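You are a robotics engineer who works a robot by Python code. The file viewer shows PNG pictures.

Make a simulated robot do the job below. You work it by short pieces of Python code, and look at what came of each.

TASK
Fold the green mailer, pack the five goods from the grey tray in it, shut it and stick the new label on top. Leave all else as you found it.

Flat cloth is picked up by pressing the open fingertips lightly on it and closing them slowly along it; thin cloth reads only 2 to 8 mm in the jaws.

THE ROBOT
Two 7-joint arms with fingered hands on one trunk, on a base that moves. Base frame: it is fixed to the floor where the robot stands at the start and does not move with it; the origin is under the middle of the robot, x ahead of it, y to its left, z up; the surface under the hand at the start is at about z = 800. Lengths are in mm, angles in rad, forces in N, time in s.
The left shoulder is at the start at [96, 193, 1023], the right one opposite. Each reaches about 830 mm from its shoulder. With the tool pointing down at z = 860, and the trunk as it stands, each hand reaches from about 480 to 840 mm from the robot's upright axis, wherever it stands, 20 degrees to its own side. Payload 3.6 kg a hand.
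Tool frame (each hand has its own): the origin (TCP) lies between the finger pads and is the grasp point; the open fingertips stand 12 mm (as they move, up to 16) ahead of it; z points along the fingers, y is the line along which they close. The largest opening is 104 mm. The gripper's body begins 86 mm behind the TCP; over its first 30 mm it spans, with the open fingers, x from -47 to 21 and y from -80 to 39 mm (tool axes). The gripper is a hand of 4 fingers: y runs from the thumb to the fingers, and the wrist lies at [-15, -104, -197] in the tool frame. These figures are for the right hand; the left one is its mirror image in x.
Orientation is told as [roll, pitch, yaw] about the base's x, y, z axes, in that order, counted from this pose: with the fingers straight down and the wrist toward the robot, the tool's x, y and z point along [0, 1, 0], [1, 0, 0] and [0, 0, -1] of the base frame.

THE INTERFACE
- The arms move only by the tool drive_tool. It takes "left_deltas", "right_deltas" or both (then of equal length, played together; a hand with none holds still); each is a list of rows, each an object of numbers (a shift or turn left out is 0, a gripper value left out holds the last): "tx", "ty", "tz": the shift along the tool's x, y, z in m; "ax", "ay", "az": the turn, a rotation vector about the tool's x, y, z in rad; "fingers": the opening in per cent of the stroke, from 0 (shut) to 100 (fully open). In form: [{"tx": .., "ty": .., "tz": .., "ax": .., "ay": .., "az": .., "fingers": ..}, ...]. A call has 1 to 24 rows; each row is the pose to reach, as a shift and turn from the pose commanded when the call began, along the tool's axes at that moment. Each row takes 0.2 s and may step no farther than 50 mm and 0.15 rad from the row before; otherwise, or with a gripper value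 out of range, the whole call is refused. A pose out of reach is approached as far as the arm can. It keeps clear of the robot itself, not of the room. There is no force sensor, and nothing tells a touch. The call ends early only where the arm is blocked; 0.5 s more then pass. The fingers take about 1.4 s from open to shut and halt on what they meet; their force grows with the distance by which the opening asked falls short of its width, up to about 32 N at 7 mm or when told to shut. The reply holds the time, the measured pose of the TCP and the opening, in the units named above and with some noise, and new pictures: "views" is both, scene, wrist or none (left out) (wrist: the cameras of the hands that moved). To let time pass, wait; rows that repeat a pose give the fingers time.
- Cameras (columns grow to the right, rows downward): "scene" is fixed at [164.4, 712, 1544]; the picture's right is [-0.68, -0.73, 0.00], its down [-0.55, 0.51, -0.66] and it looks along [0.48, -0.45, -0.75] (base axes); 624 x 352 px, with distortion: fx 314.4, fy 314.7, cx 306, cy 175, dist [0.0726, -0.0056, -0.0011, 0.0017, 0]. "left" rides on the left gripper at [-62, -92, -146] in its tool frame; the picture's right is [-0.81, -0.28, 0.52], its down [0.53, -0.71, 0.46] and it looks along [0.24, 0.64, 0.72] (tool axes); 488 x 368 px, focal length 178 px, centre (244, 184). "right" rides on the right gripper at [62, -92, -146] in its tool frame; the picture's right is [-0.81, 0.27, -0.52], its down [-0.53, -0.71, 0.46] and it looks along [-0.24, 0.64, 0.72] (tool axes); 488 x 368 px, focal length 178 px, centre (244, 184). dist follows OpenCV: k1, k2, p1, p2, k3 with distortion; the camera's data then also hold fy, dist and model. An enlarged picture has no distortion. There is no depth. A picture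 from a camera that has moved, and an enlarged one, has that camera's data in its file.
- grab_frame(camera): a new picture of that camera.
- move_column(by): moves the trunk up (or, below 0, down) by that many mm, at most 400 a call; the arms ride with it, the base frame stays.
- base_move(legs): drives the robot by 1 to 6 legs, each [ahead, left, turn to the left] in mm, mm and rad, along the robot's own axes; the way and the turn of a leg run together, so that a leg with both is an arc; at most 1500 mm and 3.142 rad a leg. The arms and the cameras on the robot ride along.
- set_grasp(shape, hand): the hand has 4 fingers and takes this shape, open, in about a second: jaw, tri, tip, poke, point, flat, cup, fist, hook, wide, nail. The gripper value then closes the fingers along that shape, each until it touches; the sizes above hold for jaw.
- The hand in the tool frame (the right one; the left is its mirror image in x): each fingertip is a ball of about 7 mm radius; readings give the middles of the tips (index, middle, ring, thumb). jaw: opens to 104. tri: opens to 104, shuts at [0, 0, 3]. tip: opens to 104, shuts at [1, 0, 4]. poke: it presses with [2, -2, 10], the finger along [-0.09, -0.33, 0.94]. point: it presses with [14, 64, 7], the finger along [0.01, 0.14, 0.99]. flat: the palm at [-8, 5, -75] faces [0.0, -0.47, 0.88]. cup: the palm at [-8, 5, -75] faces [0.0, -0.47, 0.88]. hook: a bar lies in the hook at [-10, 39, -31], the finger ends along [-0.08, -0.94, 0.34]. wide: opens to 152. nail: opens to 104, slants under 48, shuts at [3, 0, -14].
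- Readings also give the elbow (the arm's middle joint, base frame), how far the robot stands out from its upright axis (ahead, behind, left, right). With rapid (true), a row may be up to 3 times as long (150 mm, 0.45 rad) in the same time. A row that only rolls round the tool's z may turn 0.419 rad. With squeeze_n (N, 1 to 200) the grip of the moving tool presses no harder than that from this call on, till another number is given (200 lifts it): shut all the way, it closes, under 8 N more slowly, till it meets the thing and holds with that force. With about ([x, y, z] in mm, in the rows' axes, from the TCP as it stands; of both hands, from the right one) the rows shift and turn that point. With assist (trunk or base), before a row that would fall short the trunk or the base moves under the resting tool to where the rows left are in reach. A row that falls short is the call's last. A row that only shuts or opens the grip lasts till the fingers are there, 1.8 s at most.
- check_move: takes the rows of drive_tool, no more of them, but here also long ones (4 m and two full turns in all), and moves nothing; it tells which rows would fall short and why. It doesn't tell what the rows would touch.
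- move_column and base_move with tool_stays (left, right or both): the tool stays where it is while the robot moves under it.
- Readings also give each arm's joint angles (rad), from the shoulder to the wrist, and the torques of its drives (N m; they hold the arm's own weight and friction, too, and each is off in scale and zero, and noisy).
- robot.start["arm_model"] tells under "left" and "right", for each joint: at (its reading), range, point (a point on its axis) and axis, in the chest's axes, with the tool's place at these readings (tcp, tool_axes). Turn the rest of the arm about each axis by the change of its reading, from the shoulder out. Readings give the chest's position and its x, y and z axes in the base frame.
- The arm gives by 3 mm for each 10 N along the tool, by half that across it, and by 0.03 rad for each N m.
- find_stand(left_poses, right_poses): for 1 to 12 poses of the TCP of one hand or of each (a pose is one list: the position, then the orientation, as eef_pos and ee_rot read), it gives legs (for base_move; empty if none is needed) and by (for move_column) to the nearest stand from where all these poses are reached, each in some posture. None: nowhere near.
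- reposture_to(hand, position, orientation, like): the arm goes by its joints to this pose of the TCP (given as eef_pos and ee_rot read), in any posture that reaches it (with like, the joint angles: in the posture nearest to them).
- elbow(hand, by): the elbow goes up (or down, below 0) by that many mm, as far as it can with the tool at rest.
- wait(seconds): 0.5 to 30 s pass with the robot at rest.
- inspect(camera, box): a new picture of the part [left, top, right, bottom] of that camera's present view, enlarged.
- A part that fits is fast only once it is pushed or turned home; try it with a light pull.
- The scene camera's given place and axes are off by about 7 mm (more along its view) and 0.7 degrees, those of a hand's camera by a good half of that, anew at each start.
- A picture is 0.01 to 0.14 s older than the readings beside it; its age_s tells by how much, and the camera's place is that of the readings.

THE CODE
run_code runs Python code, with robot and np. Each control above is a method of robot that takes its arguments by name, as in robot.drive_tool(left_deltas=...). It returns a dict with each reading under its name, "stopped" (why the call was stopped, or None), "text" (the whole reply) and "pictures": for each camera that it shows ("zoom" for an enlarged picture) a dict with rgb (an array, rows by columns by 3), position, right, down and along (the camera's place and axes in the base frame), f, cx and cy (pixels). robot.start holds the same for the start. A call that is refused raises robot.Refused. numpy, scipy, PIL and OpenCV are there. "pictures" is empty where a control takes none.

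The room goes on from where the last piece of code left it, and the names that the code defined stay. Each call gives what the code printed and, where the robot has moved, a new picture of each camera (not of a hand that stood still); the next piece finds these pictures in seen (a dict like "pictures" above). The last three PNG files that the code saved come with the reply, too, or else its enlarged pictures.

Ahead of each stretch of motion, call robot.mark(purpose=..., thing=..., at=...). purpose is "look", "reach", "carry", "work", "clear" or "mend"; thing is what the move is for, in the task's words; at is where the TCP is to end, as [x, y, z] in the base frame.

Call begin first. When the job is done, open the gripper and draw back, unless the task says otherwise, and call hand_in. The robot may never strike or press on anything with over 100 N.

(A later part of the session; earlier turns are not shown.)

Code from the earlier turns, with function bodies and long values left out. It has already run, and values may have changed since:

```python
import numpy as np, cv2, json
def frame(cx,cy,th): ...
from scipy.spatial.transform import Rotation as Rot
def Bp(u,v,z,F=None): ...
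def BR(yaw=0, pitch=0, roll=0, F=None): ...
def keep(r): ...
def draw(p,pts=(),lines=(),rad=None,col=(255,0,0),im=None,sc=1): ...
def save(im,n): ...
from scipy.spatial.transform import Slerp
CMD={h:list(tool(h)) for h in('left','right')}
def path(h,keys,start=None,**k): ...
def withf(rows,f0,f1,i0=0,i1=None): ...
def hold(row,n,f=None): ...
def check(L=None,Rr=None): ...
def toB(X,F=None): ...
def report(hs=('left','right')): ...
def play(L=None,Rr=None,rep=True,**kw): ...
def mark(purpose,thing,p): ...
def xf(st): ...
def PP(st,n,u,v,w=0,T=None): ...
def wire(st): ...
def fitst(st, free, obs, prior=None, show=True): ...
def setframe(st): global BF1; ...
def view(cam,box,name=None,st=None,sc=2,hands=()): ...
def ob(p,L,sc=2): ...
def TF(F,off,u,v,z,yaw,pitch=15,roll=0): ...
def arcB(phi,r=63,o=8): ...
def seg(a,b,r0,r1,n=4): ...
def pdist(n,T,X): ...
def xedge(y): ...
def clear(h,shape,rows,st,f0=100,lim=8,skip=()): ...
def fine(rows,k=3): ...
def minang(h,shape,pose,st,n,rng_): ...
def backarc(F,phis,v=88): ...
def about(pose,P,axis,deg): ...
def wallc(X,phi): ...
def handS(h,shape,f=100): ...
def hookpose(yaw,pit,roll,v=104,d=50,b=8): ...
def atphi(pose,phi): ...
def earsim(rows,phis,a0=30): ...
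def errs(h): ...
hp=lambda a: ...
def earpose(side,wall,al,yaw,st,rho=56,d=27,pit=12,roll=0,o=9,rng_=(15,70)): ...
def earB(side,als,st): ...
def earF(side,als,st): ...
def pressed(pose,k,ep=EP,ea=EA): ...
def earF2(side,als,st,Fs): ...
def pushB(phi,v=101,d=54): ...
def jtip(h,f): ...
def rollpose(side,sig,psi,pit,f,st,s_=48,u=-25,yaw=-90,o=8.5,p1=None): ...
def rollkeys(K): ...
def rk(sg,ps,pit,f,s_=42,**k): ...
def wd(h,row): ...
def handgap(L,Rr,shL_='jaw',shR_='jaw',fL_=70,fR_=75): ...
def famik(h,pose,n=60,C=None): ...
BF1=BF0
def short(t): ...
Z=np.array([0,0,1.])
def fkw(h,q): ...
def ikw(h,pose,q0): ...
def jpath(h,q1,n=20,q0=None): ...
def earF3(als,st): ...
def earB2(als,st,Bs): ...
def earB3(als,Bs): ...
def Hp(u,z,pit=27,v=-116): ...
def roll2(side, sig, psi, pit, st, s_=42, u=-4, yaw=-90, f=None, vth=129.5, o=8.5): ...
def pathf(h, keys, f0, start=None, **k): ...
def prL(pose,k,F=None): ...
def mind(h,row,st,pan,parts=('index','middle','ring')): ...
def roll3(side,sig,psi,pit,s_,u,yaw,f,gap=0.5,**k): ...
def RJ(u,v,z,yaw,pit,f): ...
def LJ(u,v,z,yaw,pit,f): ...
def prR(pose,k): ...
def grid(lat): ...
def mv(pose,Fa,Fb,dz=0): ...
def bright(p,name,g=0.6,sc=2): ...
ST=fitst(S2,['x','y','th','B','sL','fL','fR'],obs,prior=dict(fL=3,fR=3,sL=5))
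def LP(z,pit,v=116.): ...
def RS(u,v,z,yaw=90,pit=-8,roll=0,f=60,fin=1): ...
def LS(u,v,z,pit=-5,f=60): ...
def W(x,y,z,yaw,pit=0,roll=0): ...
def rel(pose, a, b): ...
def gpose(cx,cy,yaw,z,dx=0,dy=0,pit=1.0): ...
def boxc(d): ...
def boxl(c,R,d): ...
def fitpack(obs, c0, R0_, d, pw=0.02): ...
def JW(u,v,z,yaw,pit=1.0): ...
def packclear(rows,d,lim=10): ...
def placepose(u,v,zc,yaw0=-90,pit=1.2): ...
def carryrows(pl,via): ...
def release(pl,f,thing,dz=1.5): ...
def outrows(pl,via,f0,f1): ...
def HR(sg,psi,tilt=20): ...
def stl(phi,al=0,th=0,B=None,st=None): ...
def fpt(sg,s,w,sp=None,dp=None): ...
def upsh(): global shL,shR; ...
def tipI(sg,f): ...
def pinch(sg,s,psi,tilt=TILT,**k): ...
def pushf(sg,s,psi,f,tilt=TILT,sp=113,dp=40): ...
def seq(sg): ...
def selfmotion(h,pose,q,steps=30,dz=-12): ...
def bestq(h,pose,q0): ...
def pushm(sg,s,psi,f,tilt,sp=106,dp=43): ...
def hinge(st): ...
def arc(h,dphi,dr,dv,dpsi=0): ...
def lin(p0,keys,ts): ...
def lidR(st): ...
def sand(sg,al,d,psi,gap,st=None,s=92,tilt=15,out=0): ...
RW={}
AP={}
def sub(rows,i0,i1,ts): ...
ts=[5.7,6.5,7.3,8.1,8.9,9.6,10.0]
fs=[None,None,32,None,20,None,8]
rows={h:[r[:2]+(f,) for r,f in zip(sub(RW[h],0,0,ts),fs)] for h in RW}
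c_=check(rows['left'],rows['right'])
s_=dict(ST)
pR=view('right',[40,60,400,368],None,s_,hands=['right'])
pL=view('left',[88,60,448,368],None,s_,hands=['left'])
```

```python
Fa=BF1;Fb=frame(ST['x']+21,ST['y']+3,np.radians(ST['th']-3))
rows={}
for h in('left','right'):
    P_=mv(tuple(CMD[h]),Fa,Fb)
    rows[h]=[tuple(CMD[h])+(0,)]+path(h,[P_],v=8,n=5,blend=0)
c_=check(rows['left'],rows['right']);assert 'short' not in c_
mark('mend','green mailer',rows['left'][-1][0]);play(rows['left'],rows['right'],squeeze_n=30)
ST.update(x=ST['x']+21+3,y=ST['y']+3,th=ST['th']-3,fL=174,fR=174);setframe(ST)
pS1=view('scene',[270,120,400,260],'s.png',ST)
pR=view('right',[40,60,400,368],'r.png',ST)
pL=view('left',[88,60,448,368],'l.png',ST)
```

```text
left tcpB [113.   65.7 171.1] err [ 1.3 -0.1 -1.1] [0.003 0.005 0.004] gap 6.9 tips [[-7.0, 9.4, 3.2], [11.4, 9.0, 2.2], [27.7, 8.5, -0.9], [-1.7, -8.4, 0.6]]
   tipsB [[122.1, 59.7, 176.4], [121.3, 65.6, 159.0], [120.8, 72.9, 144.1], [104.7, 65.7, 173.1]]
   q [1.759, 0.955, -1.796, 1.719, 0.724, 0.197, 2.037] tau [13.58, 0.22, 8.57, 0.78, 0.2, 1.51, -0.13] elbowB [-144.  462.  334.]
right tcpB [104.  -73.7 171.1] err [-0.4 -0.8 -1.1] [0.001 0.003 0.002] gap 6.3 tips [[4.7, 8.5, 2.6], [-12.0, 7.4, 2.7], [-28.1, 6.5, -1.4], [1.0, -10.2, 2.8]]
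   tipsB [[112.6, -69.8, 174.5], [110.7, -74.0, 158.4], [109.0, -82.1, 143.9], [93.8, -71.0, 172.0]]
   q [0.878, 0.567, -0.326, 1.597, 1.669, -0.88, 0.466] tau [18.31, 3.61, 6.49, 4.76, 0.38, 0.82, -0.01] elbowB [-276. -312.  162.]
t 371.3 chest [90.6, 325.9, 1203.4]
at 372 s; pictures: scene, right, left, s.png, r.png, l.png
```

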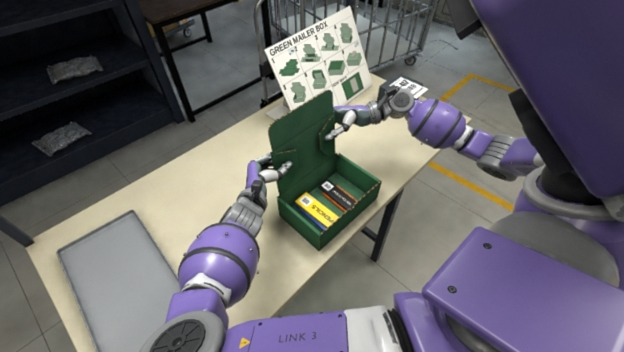

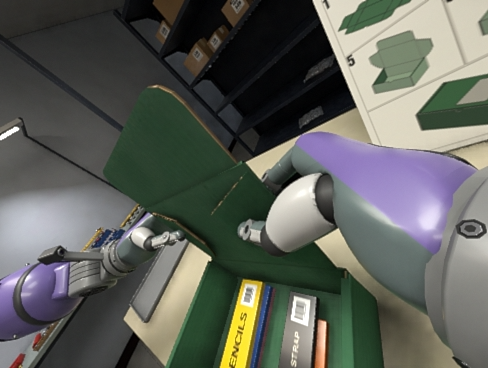

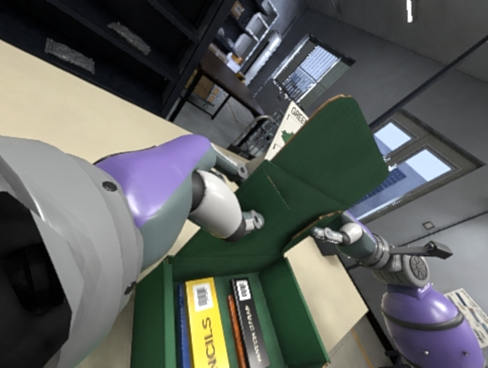

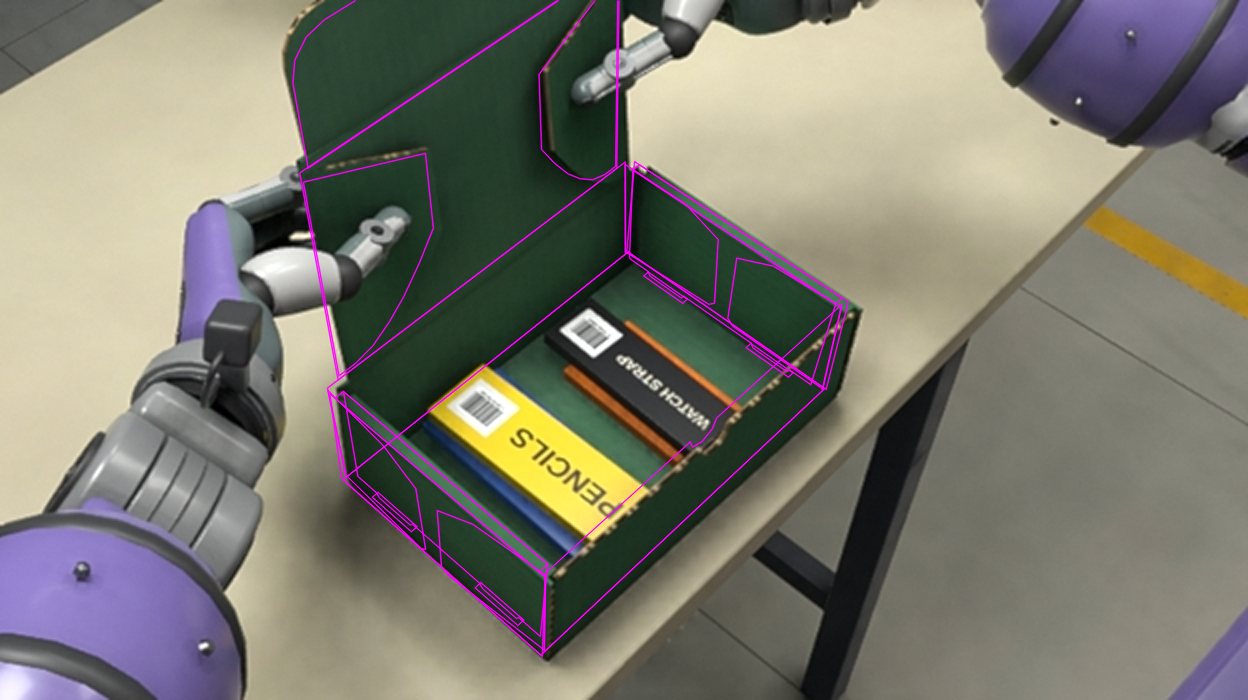

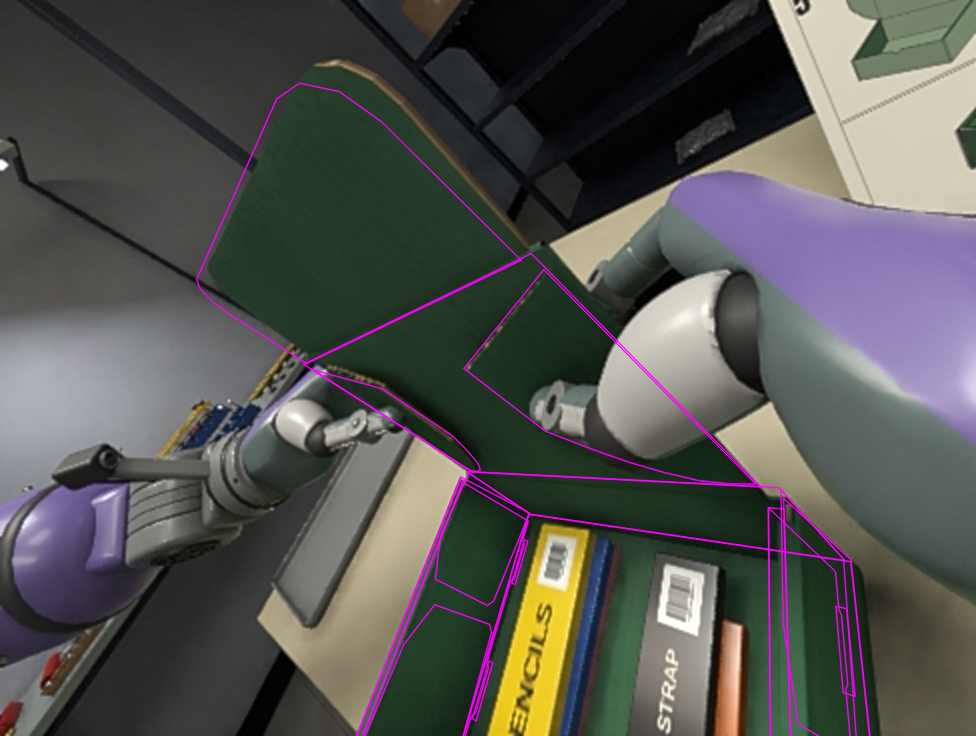

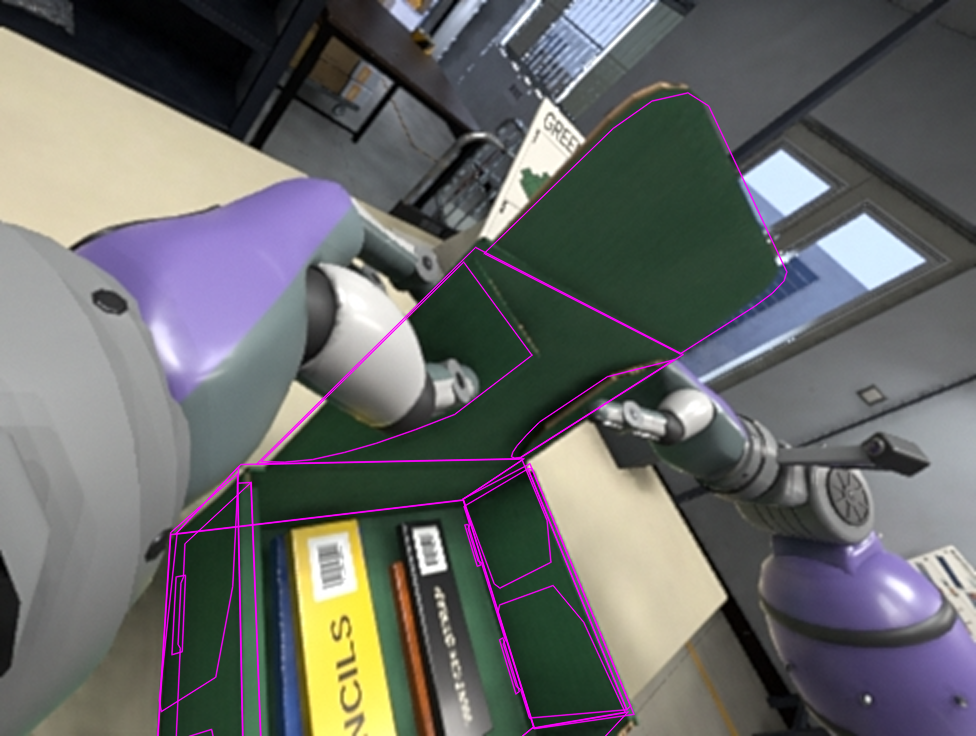

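```python
s_=dict(ST);s_.update(x=510,y=309.5,lid=-2)
o=CMD['right'][0]-sand(-1,178,42,-4,0,st=s_)[0];print(o.round(1))
ks=[(165,42,-4,1.5,0),(145,42,-7,3,0),(122,42,-11,5,0),(100,42,-13,8,0),(86,42,-13,10,6),(86,42,-11,12,28)]
Rr=[sand(-1,a,d,psi,gap,st=s_,out=ou) for a,d,psi,gap,ou in ks];Rr=[(p+o,R,f) for p,R,f in Rr]
Rr[-1]=(Rr[-1][0],Rr[-1][1],None);Rr.append((Rr[-1][0]-22*BF1[2]+5*Z,Rr[-1][1],None))
print([(toB(r[0]).round().tolist(),r[2] and round(r[2])) for r in Rr]);assert 'short' not in check(None,Rr)
mark('clear','right lid flap of the mailer',Rr[-1][0]);play(None,Rr)
keep(robot.wait(seconds=0.5))
pS1=view('scene',[265,85,400,260],None);bright(pS1,'s1.png')
pR=view('right',[40,60,400,368],None);bright(pR,'r.png')
pL=view('left',[88,60,448,368],None);bright(pL,'l.png')
```

```text
[-3.9  2.2  0.5]
[([80.0, -72.0, 173.0], 14), ([75.0, -80.0, 173.0], 27), ([72.0, -92.0, 174.0], 39), ([72.0, -106.0, 174.0], 45), ([74.0, -122.0, 173.0], 45), ([75.0, -145.0, 173.0], None), ([75.0, -167.0, 178.0], None)]
right tcpB [  74.9 -167.7  175.6] err [ 0.2 -0.4 -2.6] [0.004 0.004 0.003] gap 46.5 tips [[6.3, 29.9, 3.6], [-11.0, 31.6, 4.2], [-27.3, 30.1, 0.2], [-0.1, -31.2, 3.2]]
   tipsB [[103.6, -156.9, 177.5], [104.1, -160.3, 160.4], [102.5, -168.5, 145.8], [43.8, -170.7, 178.3]]
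   q [0.969, 0.668, -0.237, 1.321, 1.929, -1.208, 0.244] tau [20.1, 5.61, 7.12, 3.86, 0.57, 0.48, -0.12] elbowB [-275. -357.  191.]
t 373.5 chest [90.9, 325.9, 1202.7]
at 374 s; pictures: scene, right, s1.png, r.png, l.png
```

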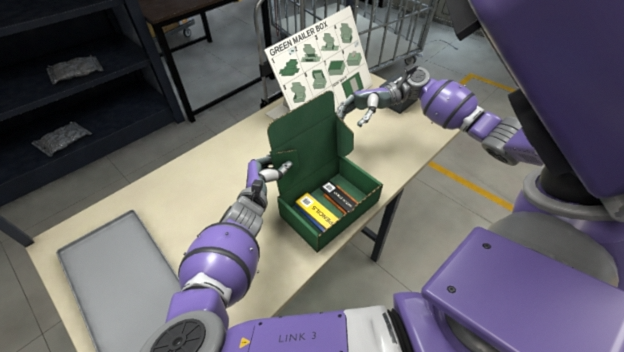

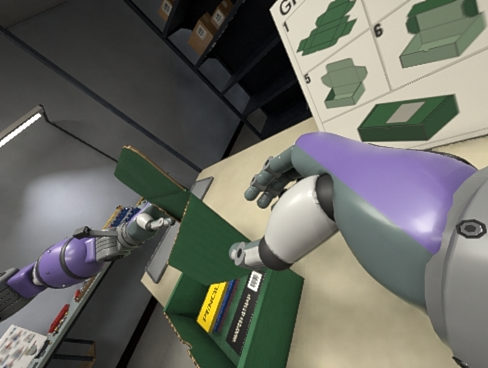

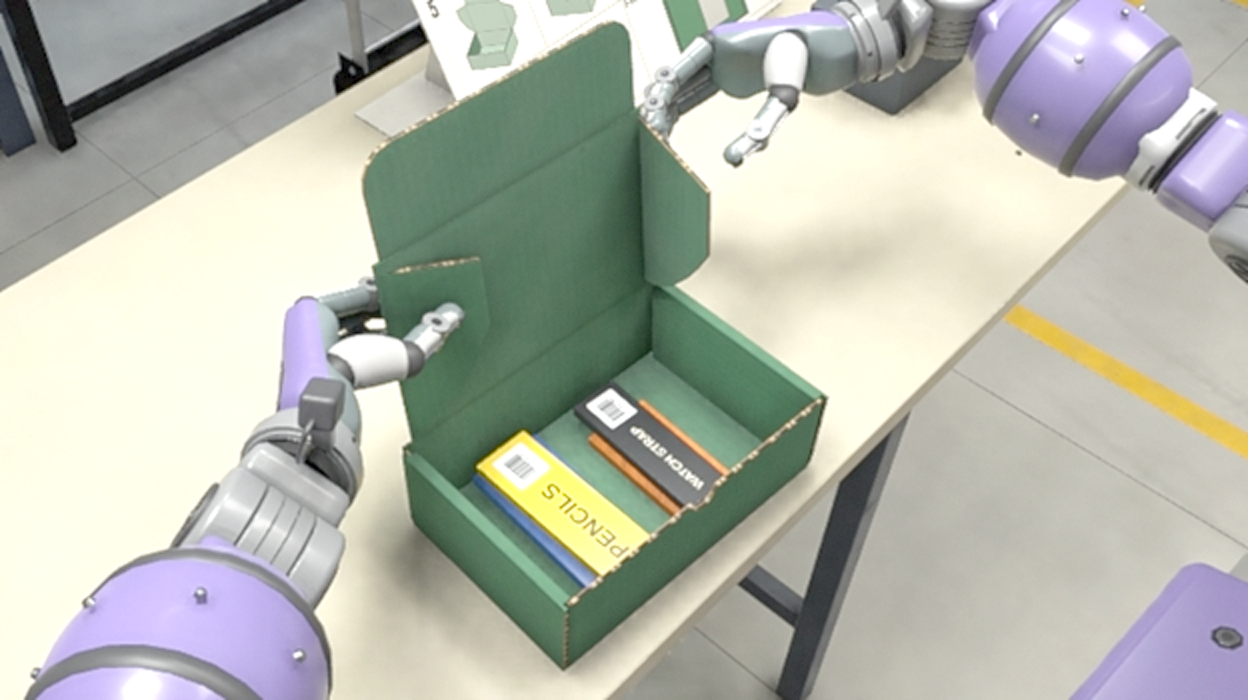

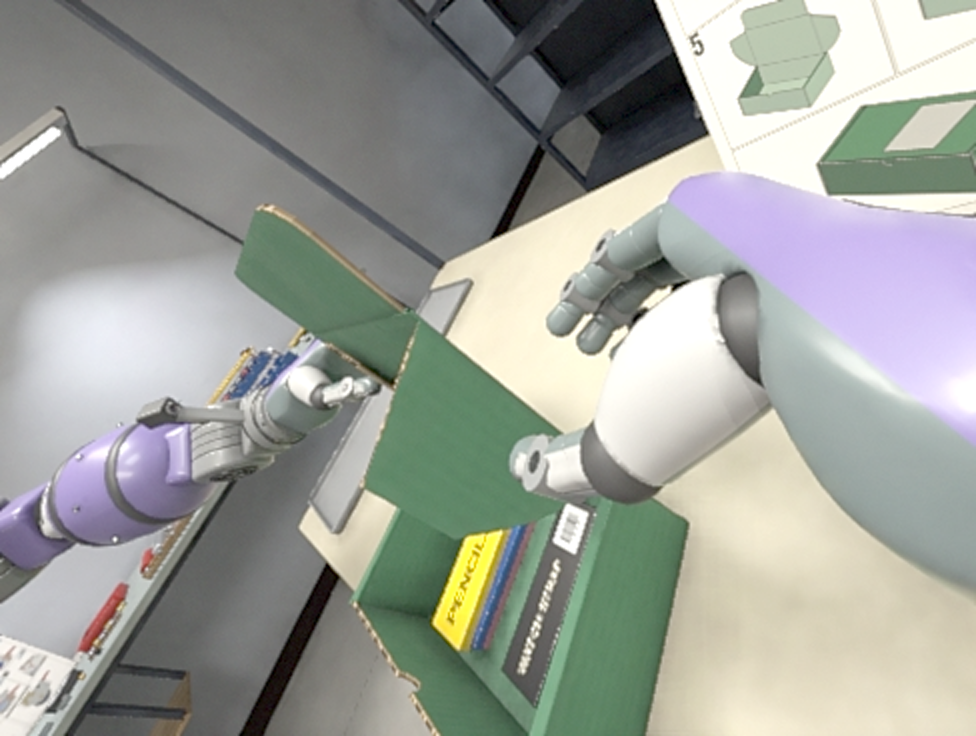

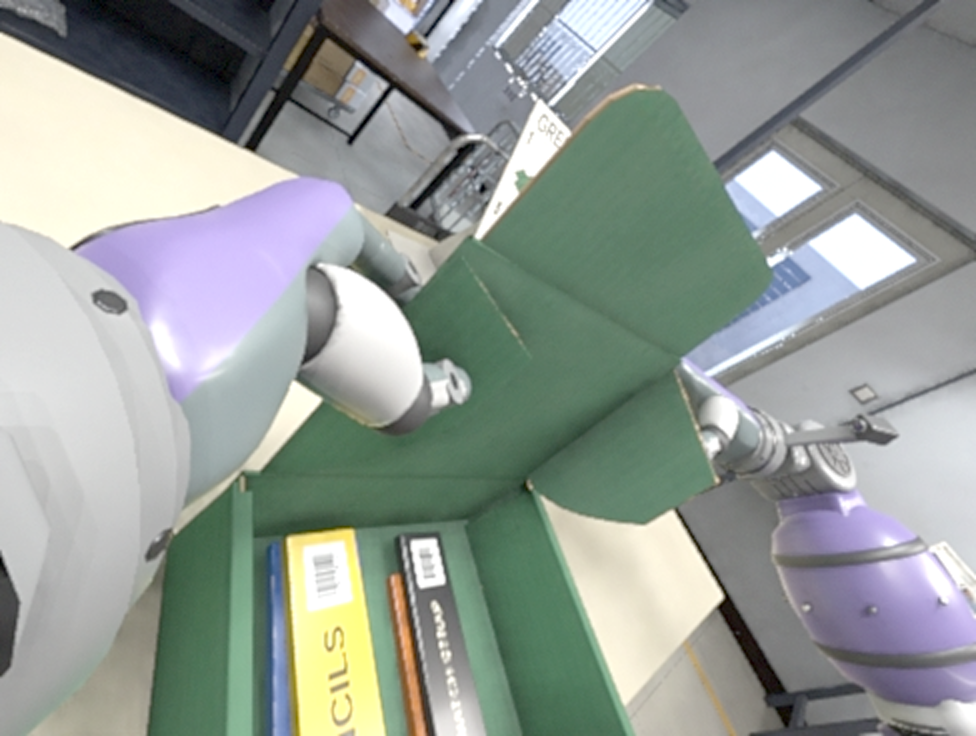

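```python
obs=ob(pS1,[(824,399,'sR',-77.5,-199.3),(808,464,'sR',-77.5,-120),(650,351,'base',76.5,-113),(375,266,'lid',303,110),(708,192,'fR',272.3,-178),(708,256,'fR',220.4,-178),(566,606,'sL',-77.5,199.3),(566,665,'sL',-77.5,120),(414,520,'sL',77.5,120),(638,107,'lid',303,-110)])\
 +ob(pR,[(413,311,'lid',303,-110),(364,486,'fR',272.3,-178),(455,539,'fR',220.4,-178),(355,603,'F',-154,117.5)])\
 +ob(pL,[(471,238,'lid',303,110),(682,359,'lid',303,-110),(716,482,'fR',272.3,-178),(644,523,'fR',220.4,-178),(527,478,'lid',154,-110),(465,520,'base',76.5,-113)])
s0_=dict(ST);s0_.update(fR=92,x=510,lid=-2)
S6=fitst(s0_,['x','y','th','B','lid','fR'],obs)
print('phi',180-S6['B']-S6['lid'])
save(draw(pS1,lines=wire(S6),sc=2,col=(255,0,255)),'s1.png');save(draw(pL,lines=wire(S6),sc=2,col=(255,0,255)),'l.png')
```

```text
{'x': 507.4, 'y': 311.0, 'th': -1.2, 'B': 84.9, 'lid': -2.1, 'fR': 97.1} res [3.5 0.9 0.7 1.9 1.  1.4 0.7 2.3 1.3 2.3 1.4 1.7 1.4 2.1 0.3 1.3 0.3 1.1 2.1 1.9]
phi 97.14257390349042
at 374 s; pictures: s1.png, l.png
```

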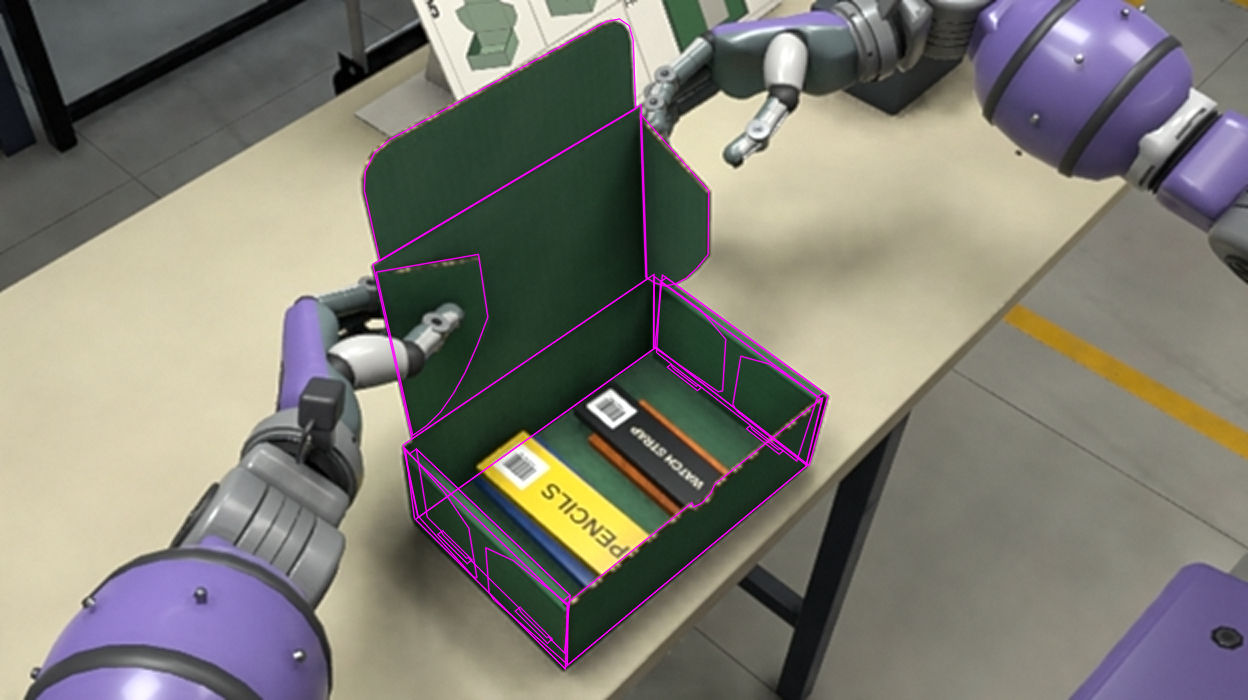

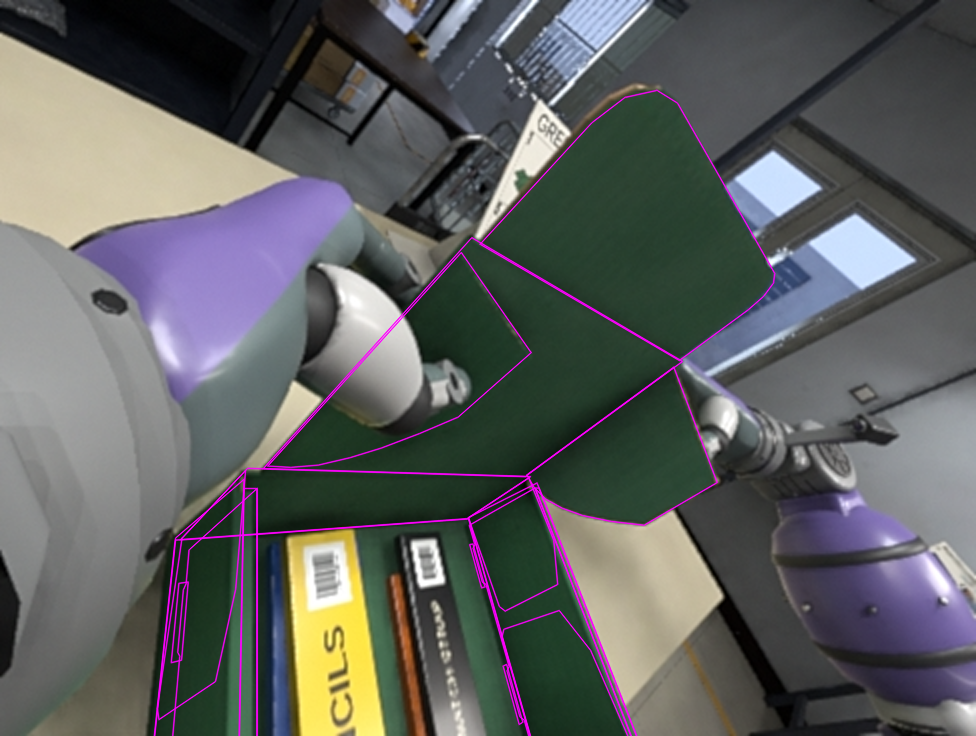

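```python
ST.update({k:S6[k] for k in('x','y','th','B','lid','fR')});ST['fL']=175;setframe(ST)
FT=48;VC=48
THB=np.array([0,-(8+0.515*FT),2.8]);MID=np.array([-11,7+0.52*FT,4.0])
def stt(phi=None,th=0,**k):
    s=dict(ST);s.update(k);s['tuck']=th
    if phi is not None: s['lid']=180-s['B']-phi
    return s
def tuckpose(s,st_,pit,gap=0,v=None):
    T=PP(s,'tuck',302.5+st_,VC if v is None else v,-8.7-gap);R=BR(0,pit);return T-R@THB,R,None
Pa=tuckpose(stt(),56,-15,gap=16)
Pv=tuckpose(stt(),56,-15,gap=26,v=-110);Pv=(Pv[0],BR(3,-12,18))
Ra=path('right',[(Bp(125,-178,232),BR(7,-5,50)),Pv,Pa],v=40,w=0.135,blend=35)
Ra=withf(Ra,45,FT,len(Ra)-6,len(Ra)-5)
TK=[(0,56,-15,4),(8,56,-15,0),(22,56,-15,0),(38,55,-16,0),(54,55,-17,0),(70,54,-18,0),(85,53,-19,0),(98,53,-21,0),(107,53.5,-22,0),(110,53.5,-22,0)]
Rb=[tuckpose(stt(th=a),s_,p_,g) for a,s_,p_,g in TK]
print(len(Ra),clear('right','jaw',Ra,ST,45,lim=16))
print(clear('right','jaw',Rb,[stt(th=k[0]) for k in TK],FT,lim=8))
Lh=hold(tuple(CMD['left']),len(Ra+Rb),0)
print(handgap(Lh,Ra+Rb,fR_=FT));print([wd('right',r) for r in (Ra+Rb)[::2]])
print('L vs tuck',clear('left','jaw',Lh[:1],stt(th=112),3,lim=25,skip=('lid','fL')))
print(check(None,Ra+Rb))
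```

```text
14 thumb-tuck:11.9@13
thumb-tuck:-1.3@1 index-lid:-0.8@8 index-tuck:2.8@6 middle-lid:-0.8@8 middle-tuck:2.8@6 ring-lid:0.1@8 ring-tuck:3.5@6 index-fL:6@8
[209, 216, 223, 231, 229, 221, 215, 206, 189, 160, 133, 111, 96, 92, 92, 92, 85, 75, 65, 52, 38, 26, 18, 16]
[506, 493, 487, 497, 518, 532, 559, 554, 531, 511, 499, 503]
L vs tuck thumb-tuck:20.5@0
every row is in reach
at 374 s; pictures: scene
```

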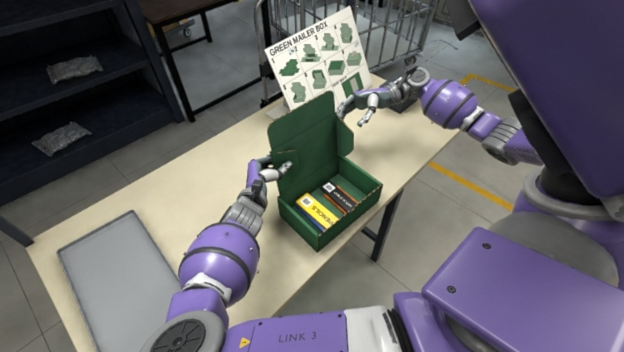

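```python
mark('reach','front tuck of the mailer lid',Pa[0]);play(None,Ra)
pS=view('scene',[240,50,400,250],'s.png',ST,hands=['right'])
pL=view('left',[200,40,448,300],'l.png',ST,hands=['right'])
pR=view('right',None,'r.png',ST,hands=['right'])
```

```text
right tcpB [164.2  47.7 270.9] err [-1.5 -0.2 -2.7] [ 0.     0.007 -0.   ] gap 48.9 tips [[6.2, 31.7, 4.1], [-11.0, 31.8, 3.1], [-26.8, 31.6, -0.3], [-0.2, -32.3, 3.1]]
   tipsB [[193.6, 53.9, 258.5], [194.0, 36.7, 259.5], [194.7, 20.9, 262.8], [132.2, 47.5, 276.5]]
   q [1.986, 0.0, -1.059, 0.908, 0.925, -1.681, 0.782] tau [27.68, 0.46, 7.43, 2.15, -0.31, 0.59, 0.03] elbowB [ -83. -153.  397.]
t 377.3 chest [90.9, 326.4, 1200.9]
at 377 s; pictures: scene, right, s.png, l.png, r.png
```

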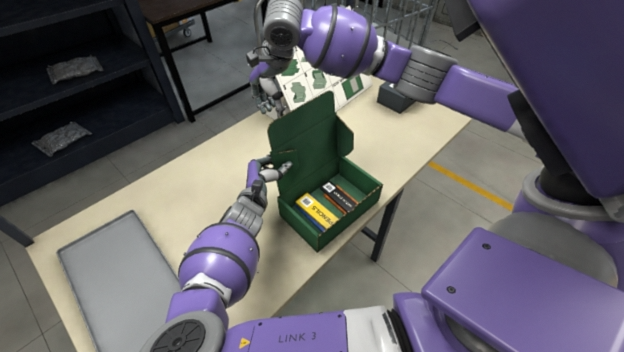

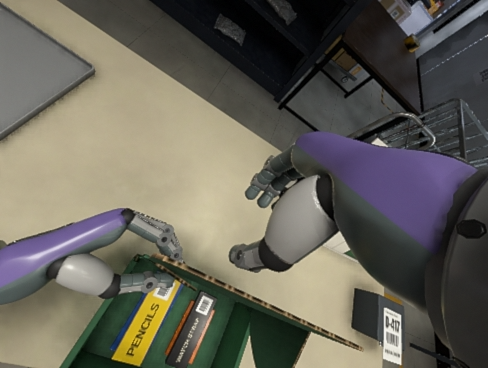

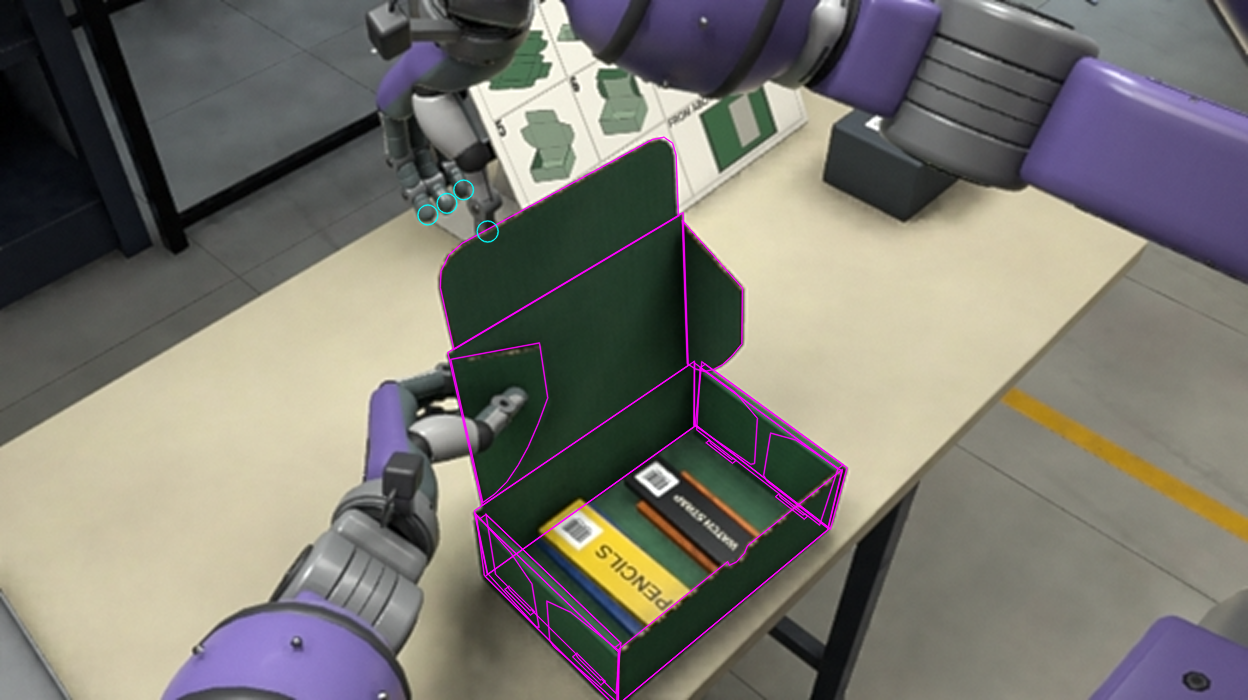

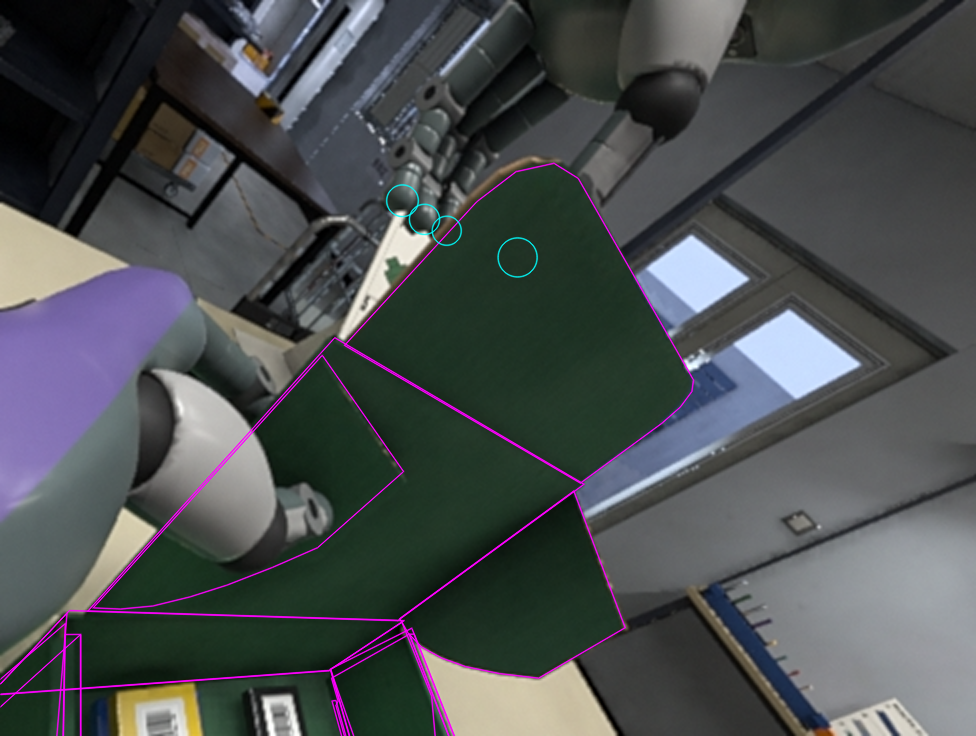

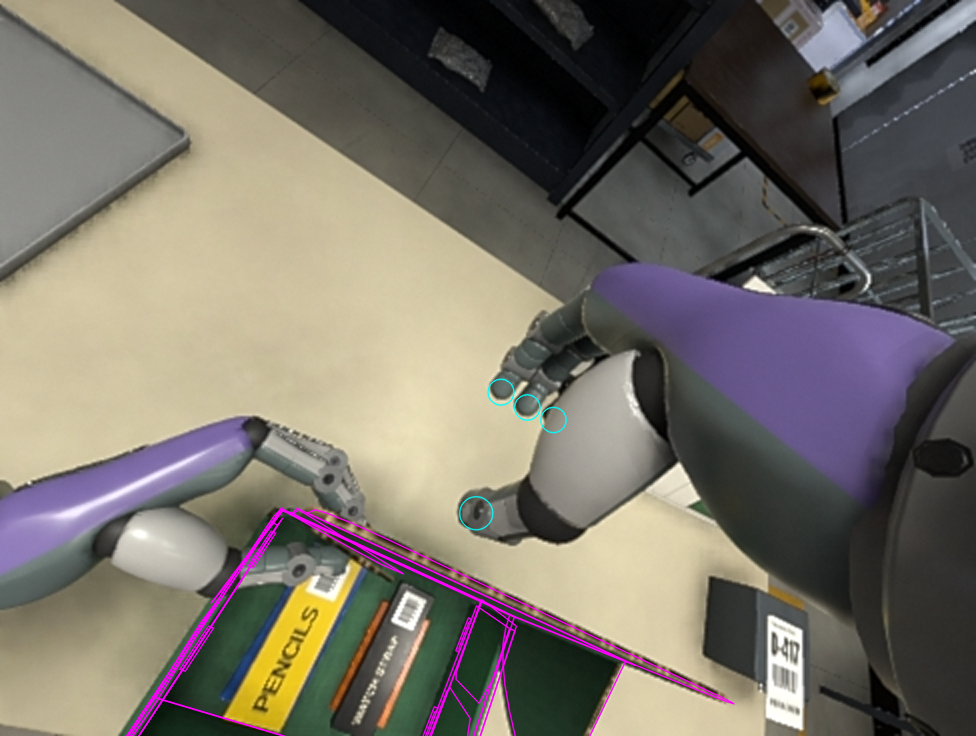

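```python
mark('work','front tuck of the mailer lid',Rb[-1][0]);play(None,Rb[:6]);report(['left'])
s_=stt(th=70)
pS=view('scene',[240,70,400,260],'s.png',s_,hands=['right'])
pL=view('left',[170,60,448,330],'l.png',s_,hands=['right'])
pR=view('right',[60,120,400,368],'r.png',s_,hands=['right'])
```

```text
right tcpB [ 90.7  45.4 252.6] err [ 0.9 -2.6  0.8] [-0.003  0.007  0.002] gap 47.8 tips [[6.2, 31.7, 4.1], [-11.0, 31.8, 3.1], [-26.8, 31.6, -0.3], [0.6, -28.0, 2.8]]
   tipsB [[119.5, 51.6, 238.7], [119.9, 34.4, 239.7], [120.8, 18.6, 243.0], [63.3, 46.0, 258.8]]
   q [1.988, 0.19, -1.248, 1.356, 1.162, -1.733, 1.094] tau [21.0, -1.1, 6.98, 1.52, 0.76, -0.3, -0.24] elbowB [ -82. -210.  390.]
t 379.0 chest [90.5, 326.4, 1200.7]
left tcpB [ 84.9  72.6 173.5] err [-2.4 -3.2  1.3] [-0.    -0.005 -0.009] gap 5.6 tips [[-2.2, 3.4, 1.7], [10.7, 7.4, 1.3], [28.2, 11.6, 1.0], [4.8, -12.9, 1.8]]
   tipsB [[88.4, 70.3, 175.0], [91.8, 73.9, 162.5], [95.2, 78.6, 145.4], [71.8, 72.4, 169.1]]
   q [1.761, 0.955, -1.796, 1.728, 0.721, 0.202, 2.032] tau [14.1, 1.7, 8.54, -4.07, 0.74, -0.28, 0.13] elbowB [-212.  440.  336.]
t 379.0 chest [90.5, 326.4, 1200.7]
at 379 s; pictures: scene, right, left, s.png, l.png, r.png
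```

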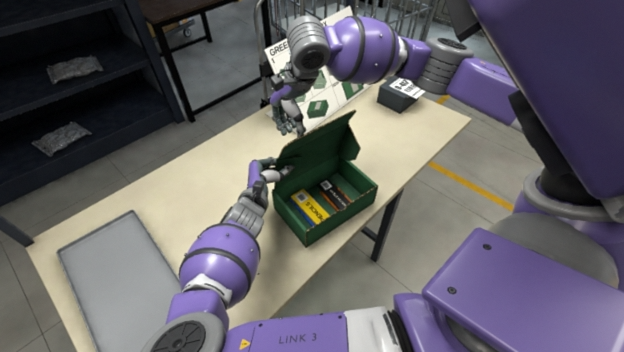

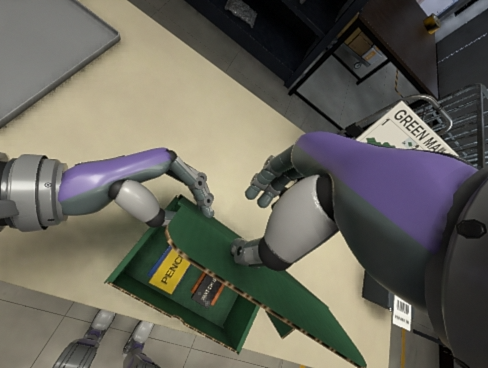

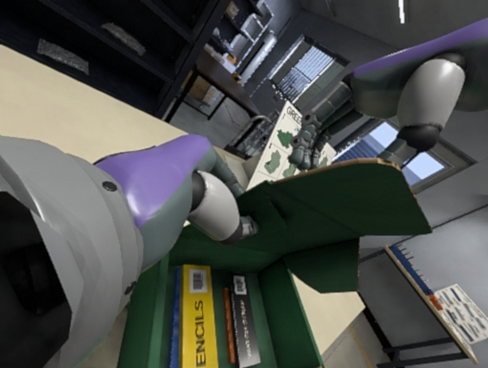

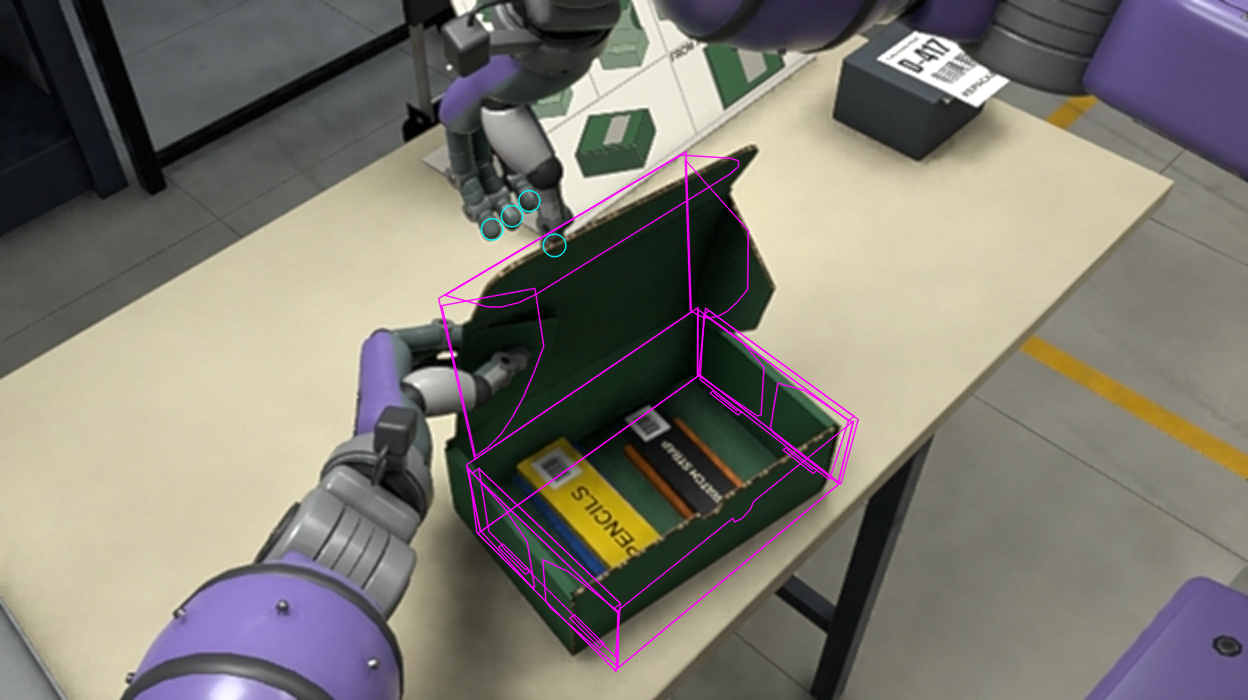

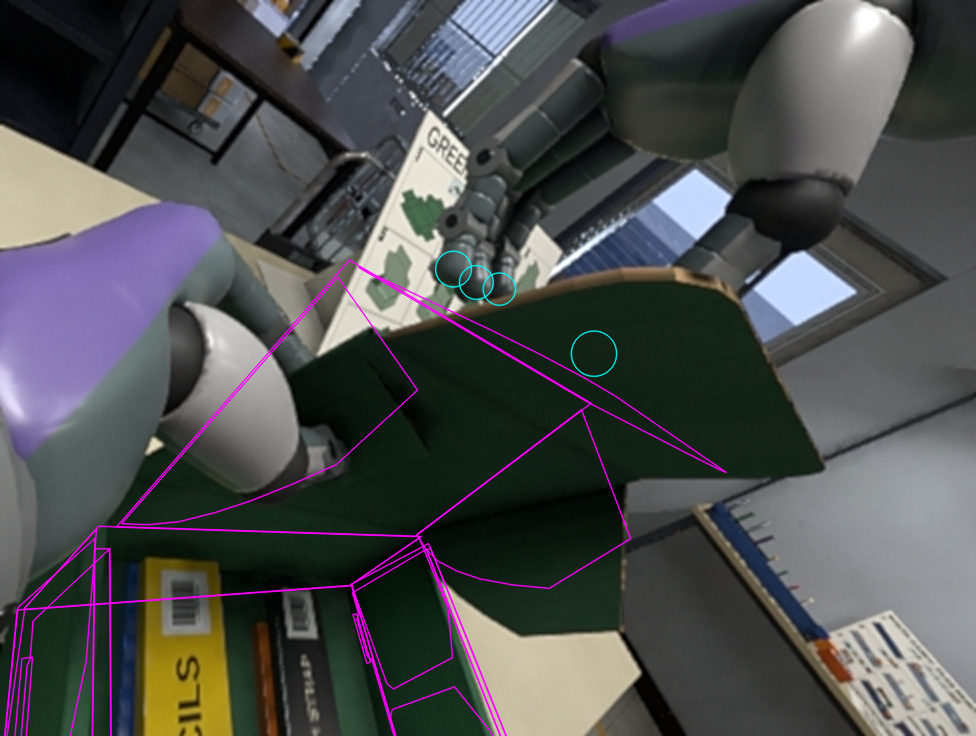

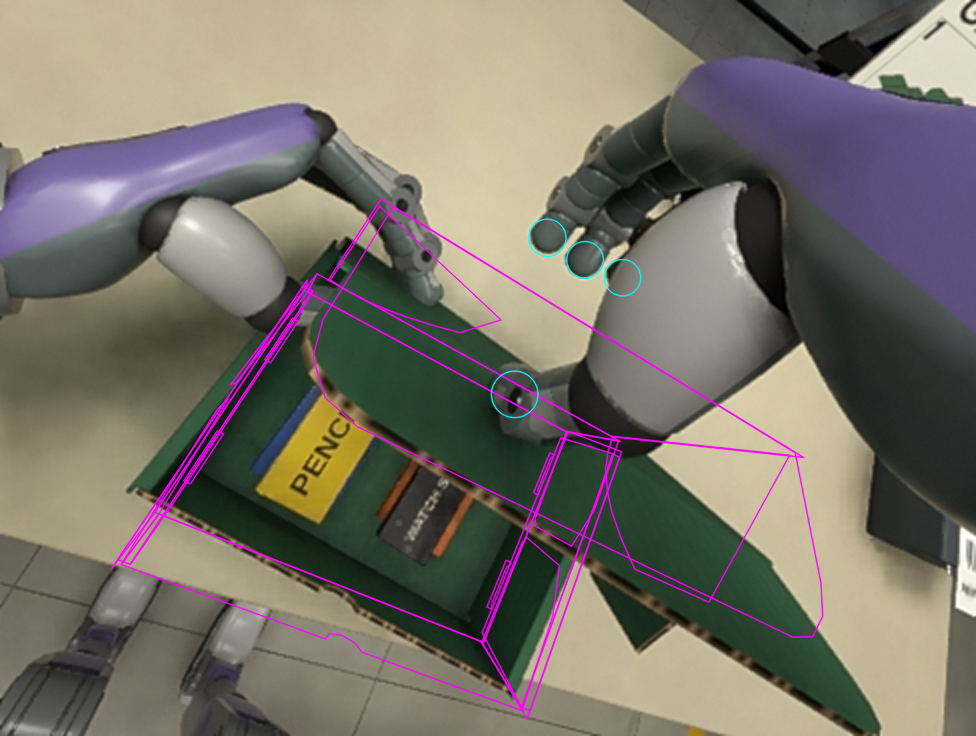

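```python
pS1=view('scene',[255,90,400,260],None);bright(pS1,'s1.png')
bright(pL,'l.png');bright(pR,'r.png')
```

```text
at 379 s; pictures: s1.png, l.png, r.png
```

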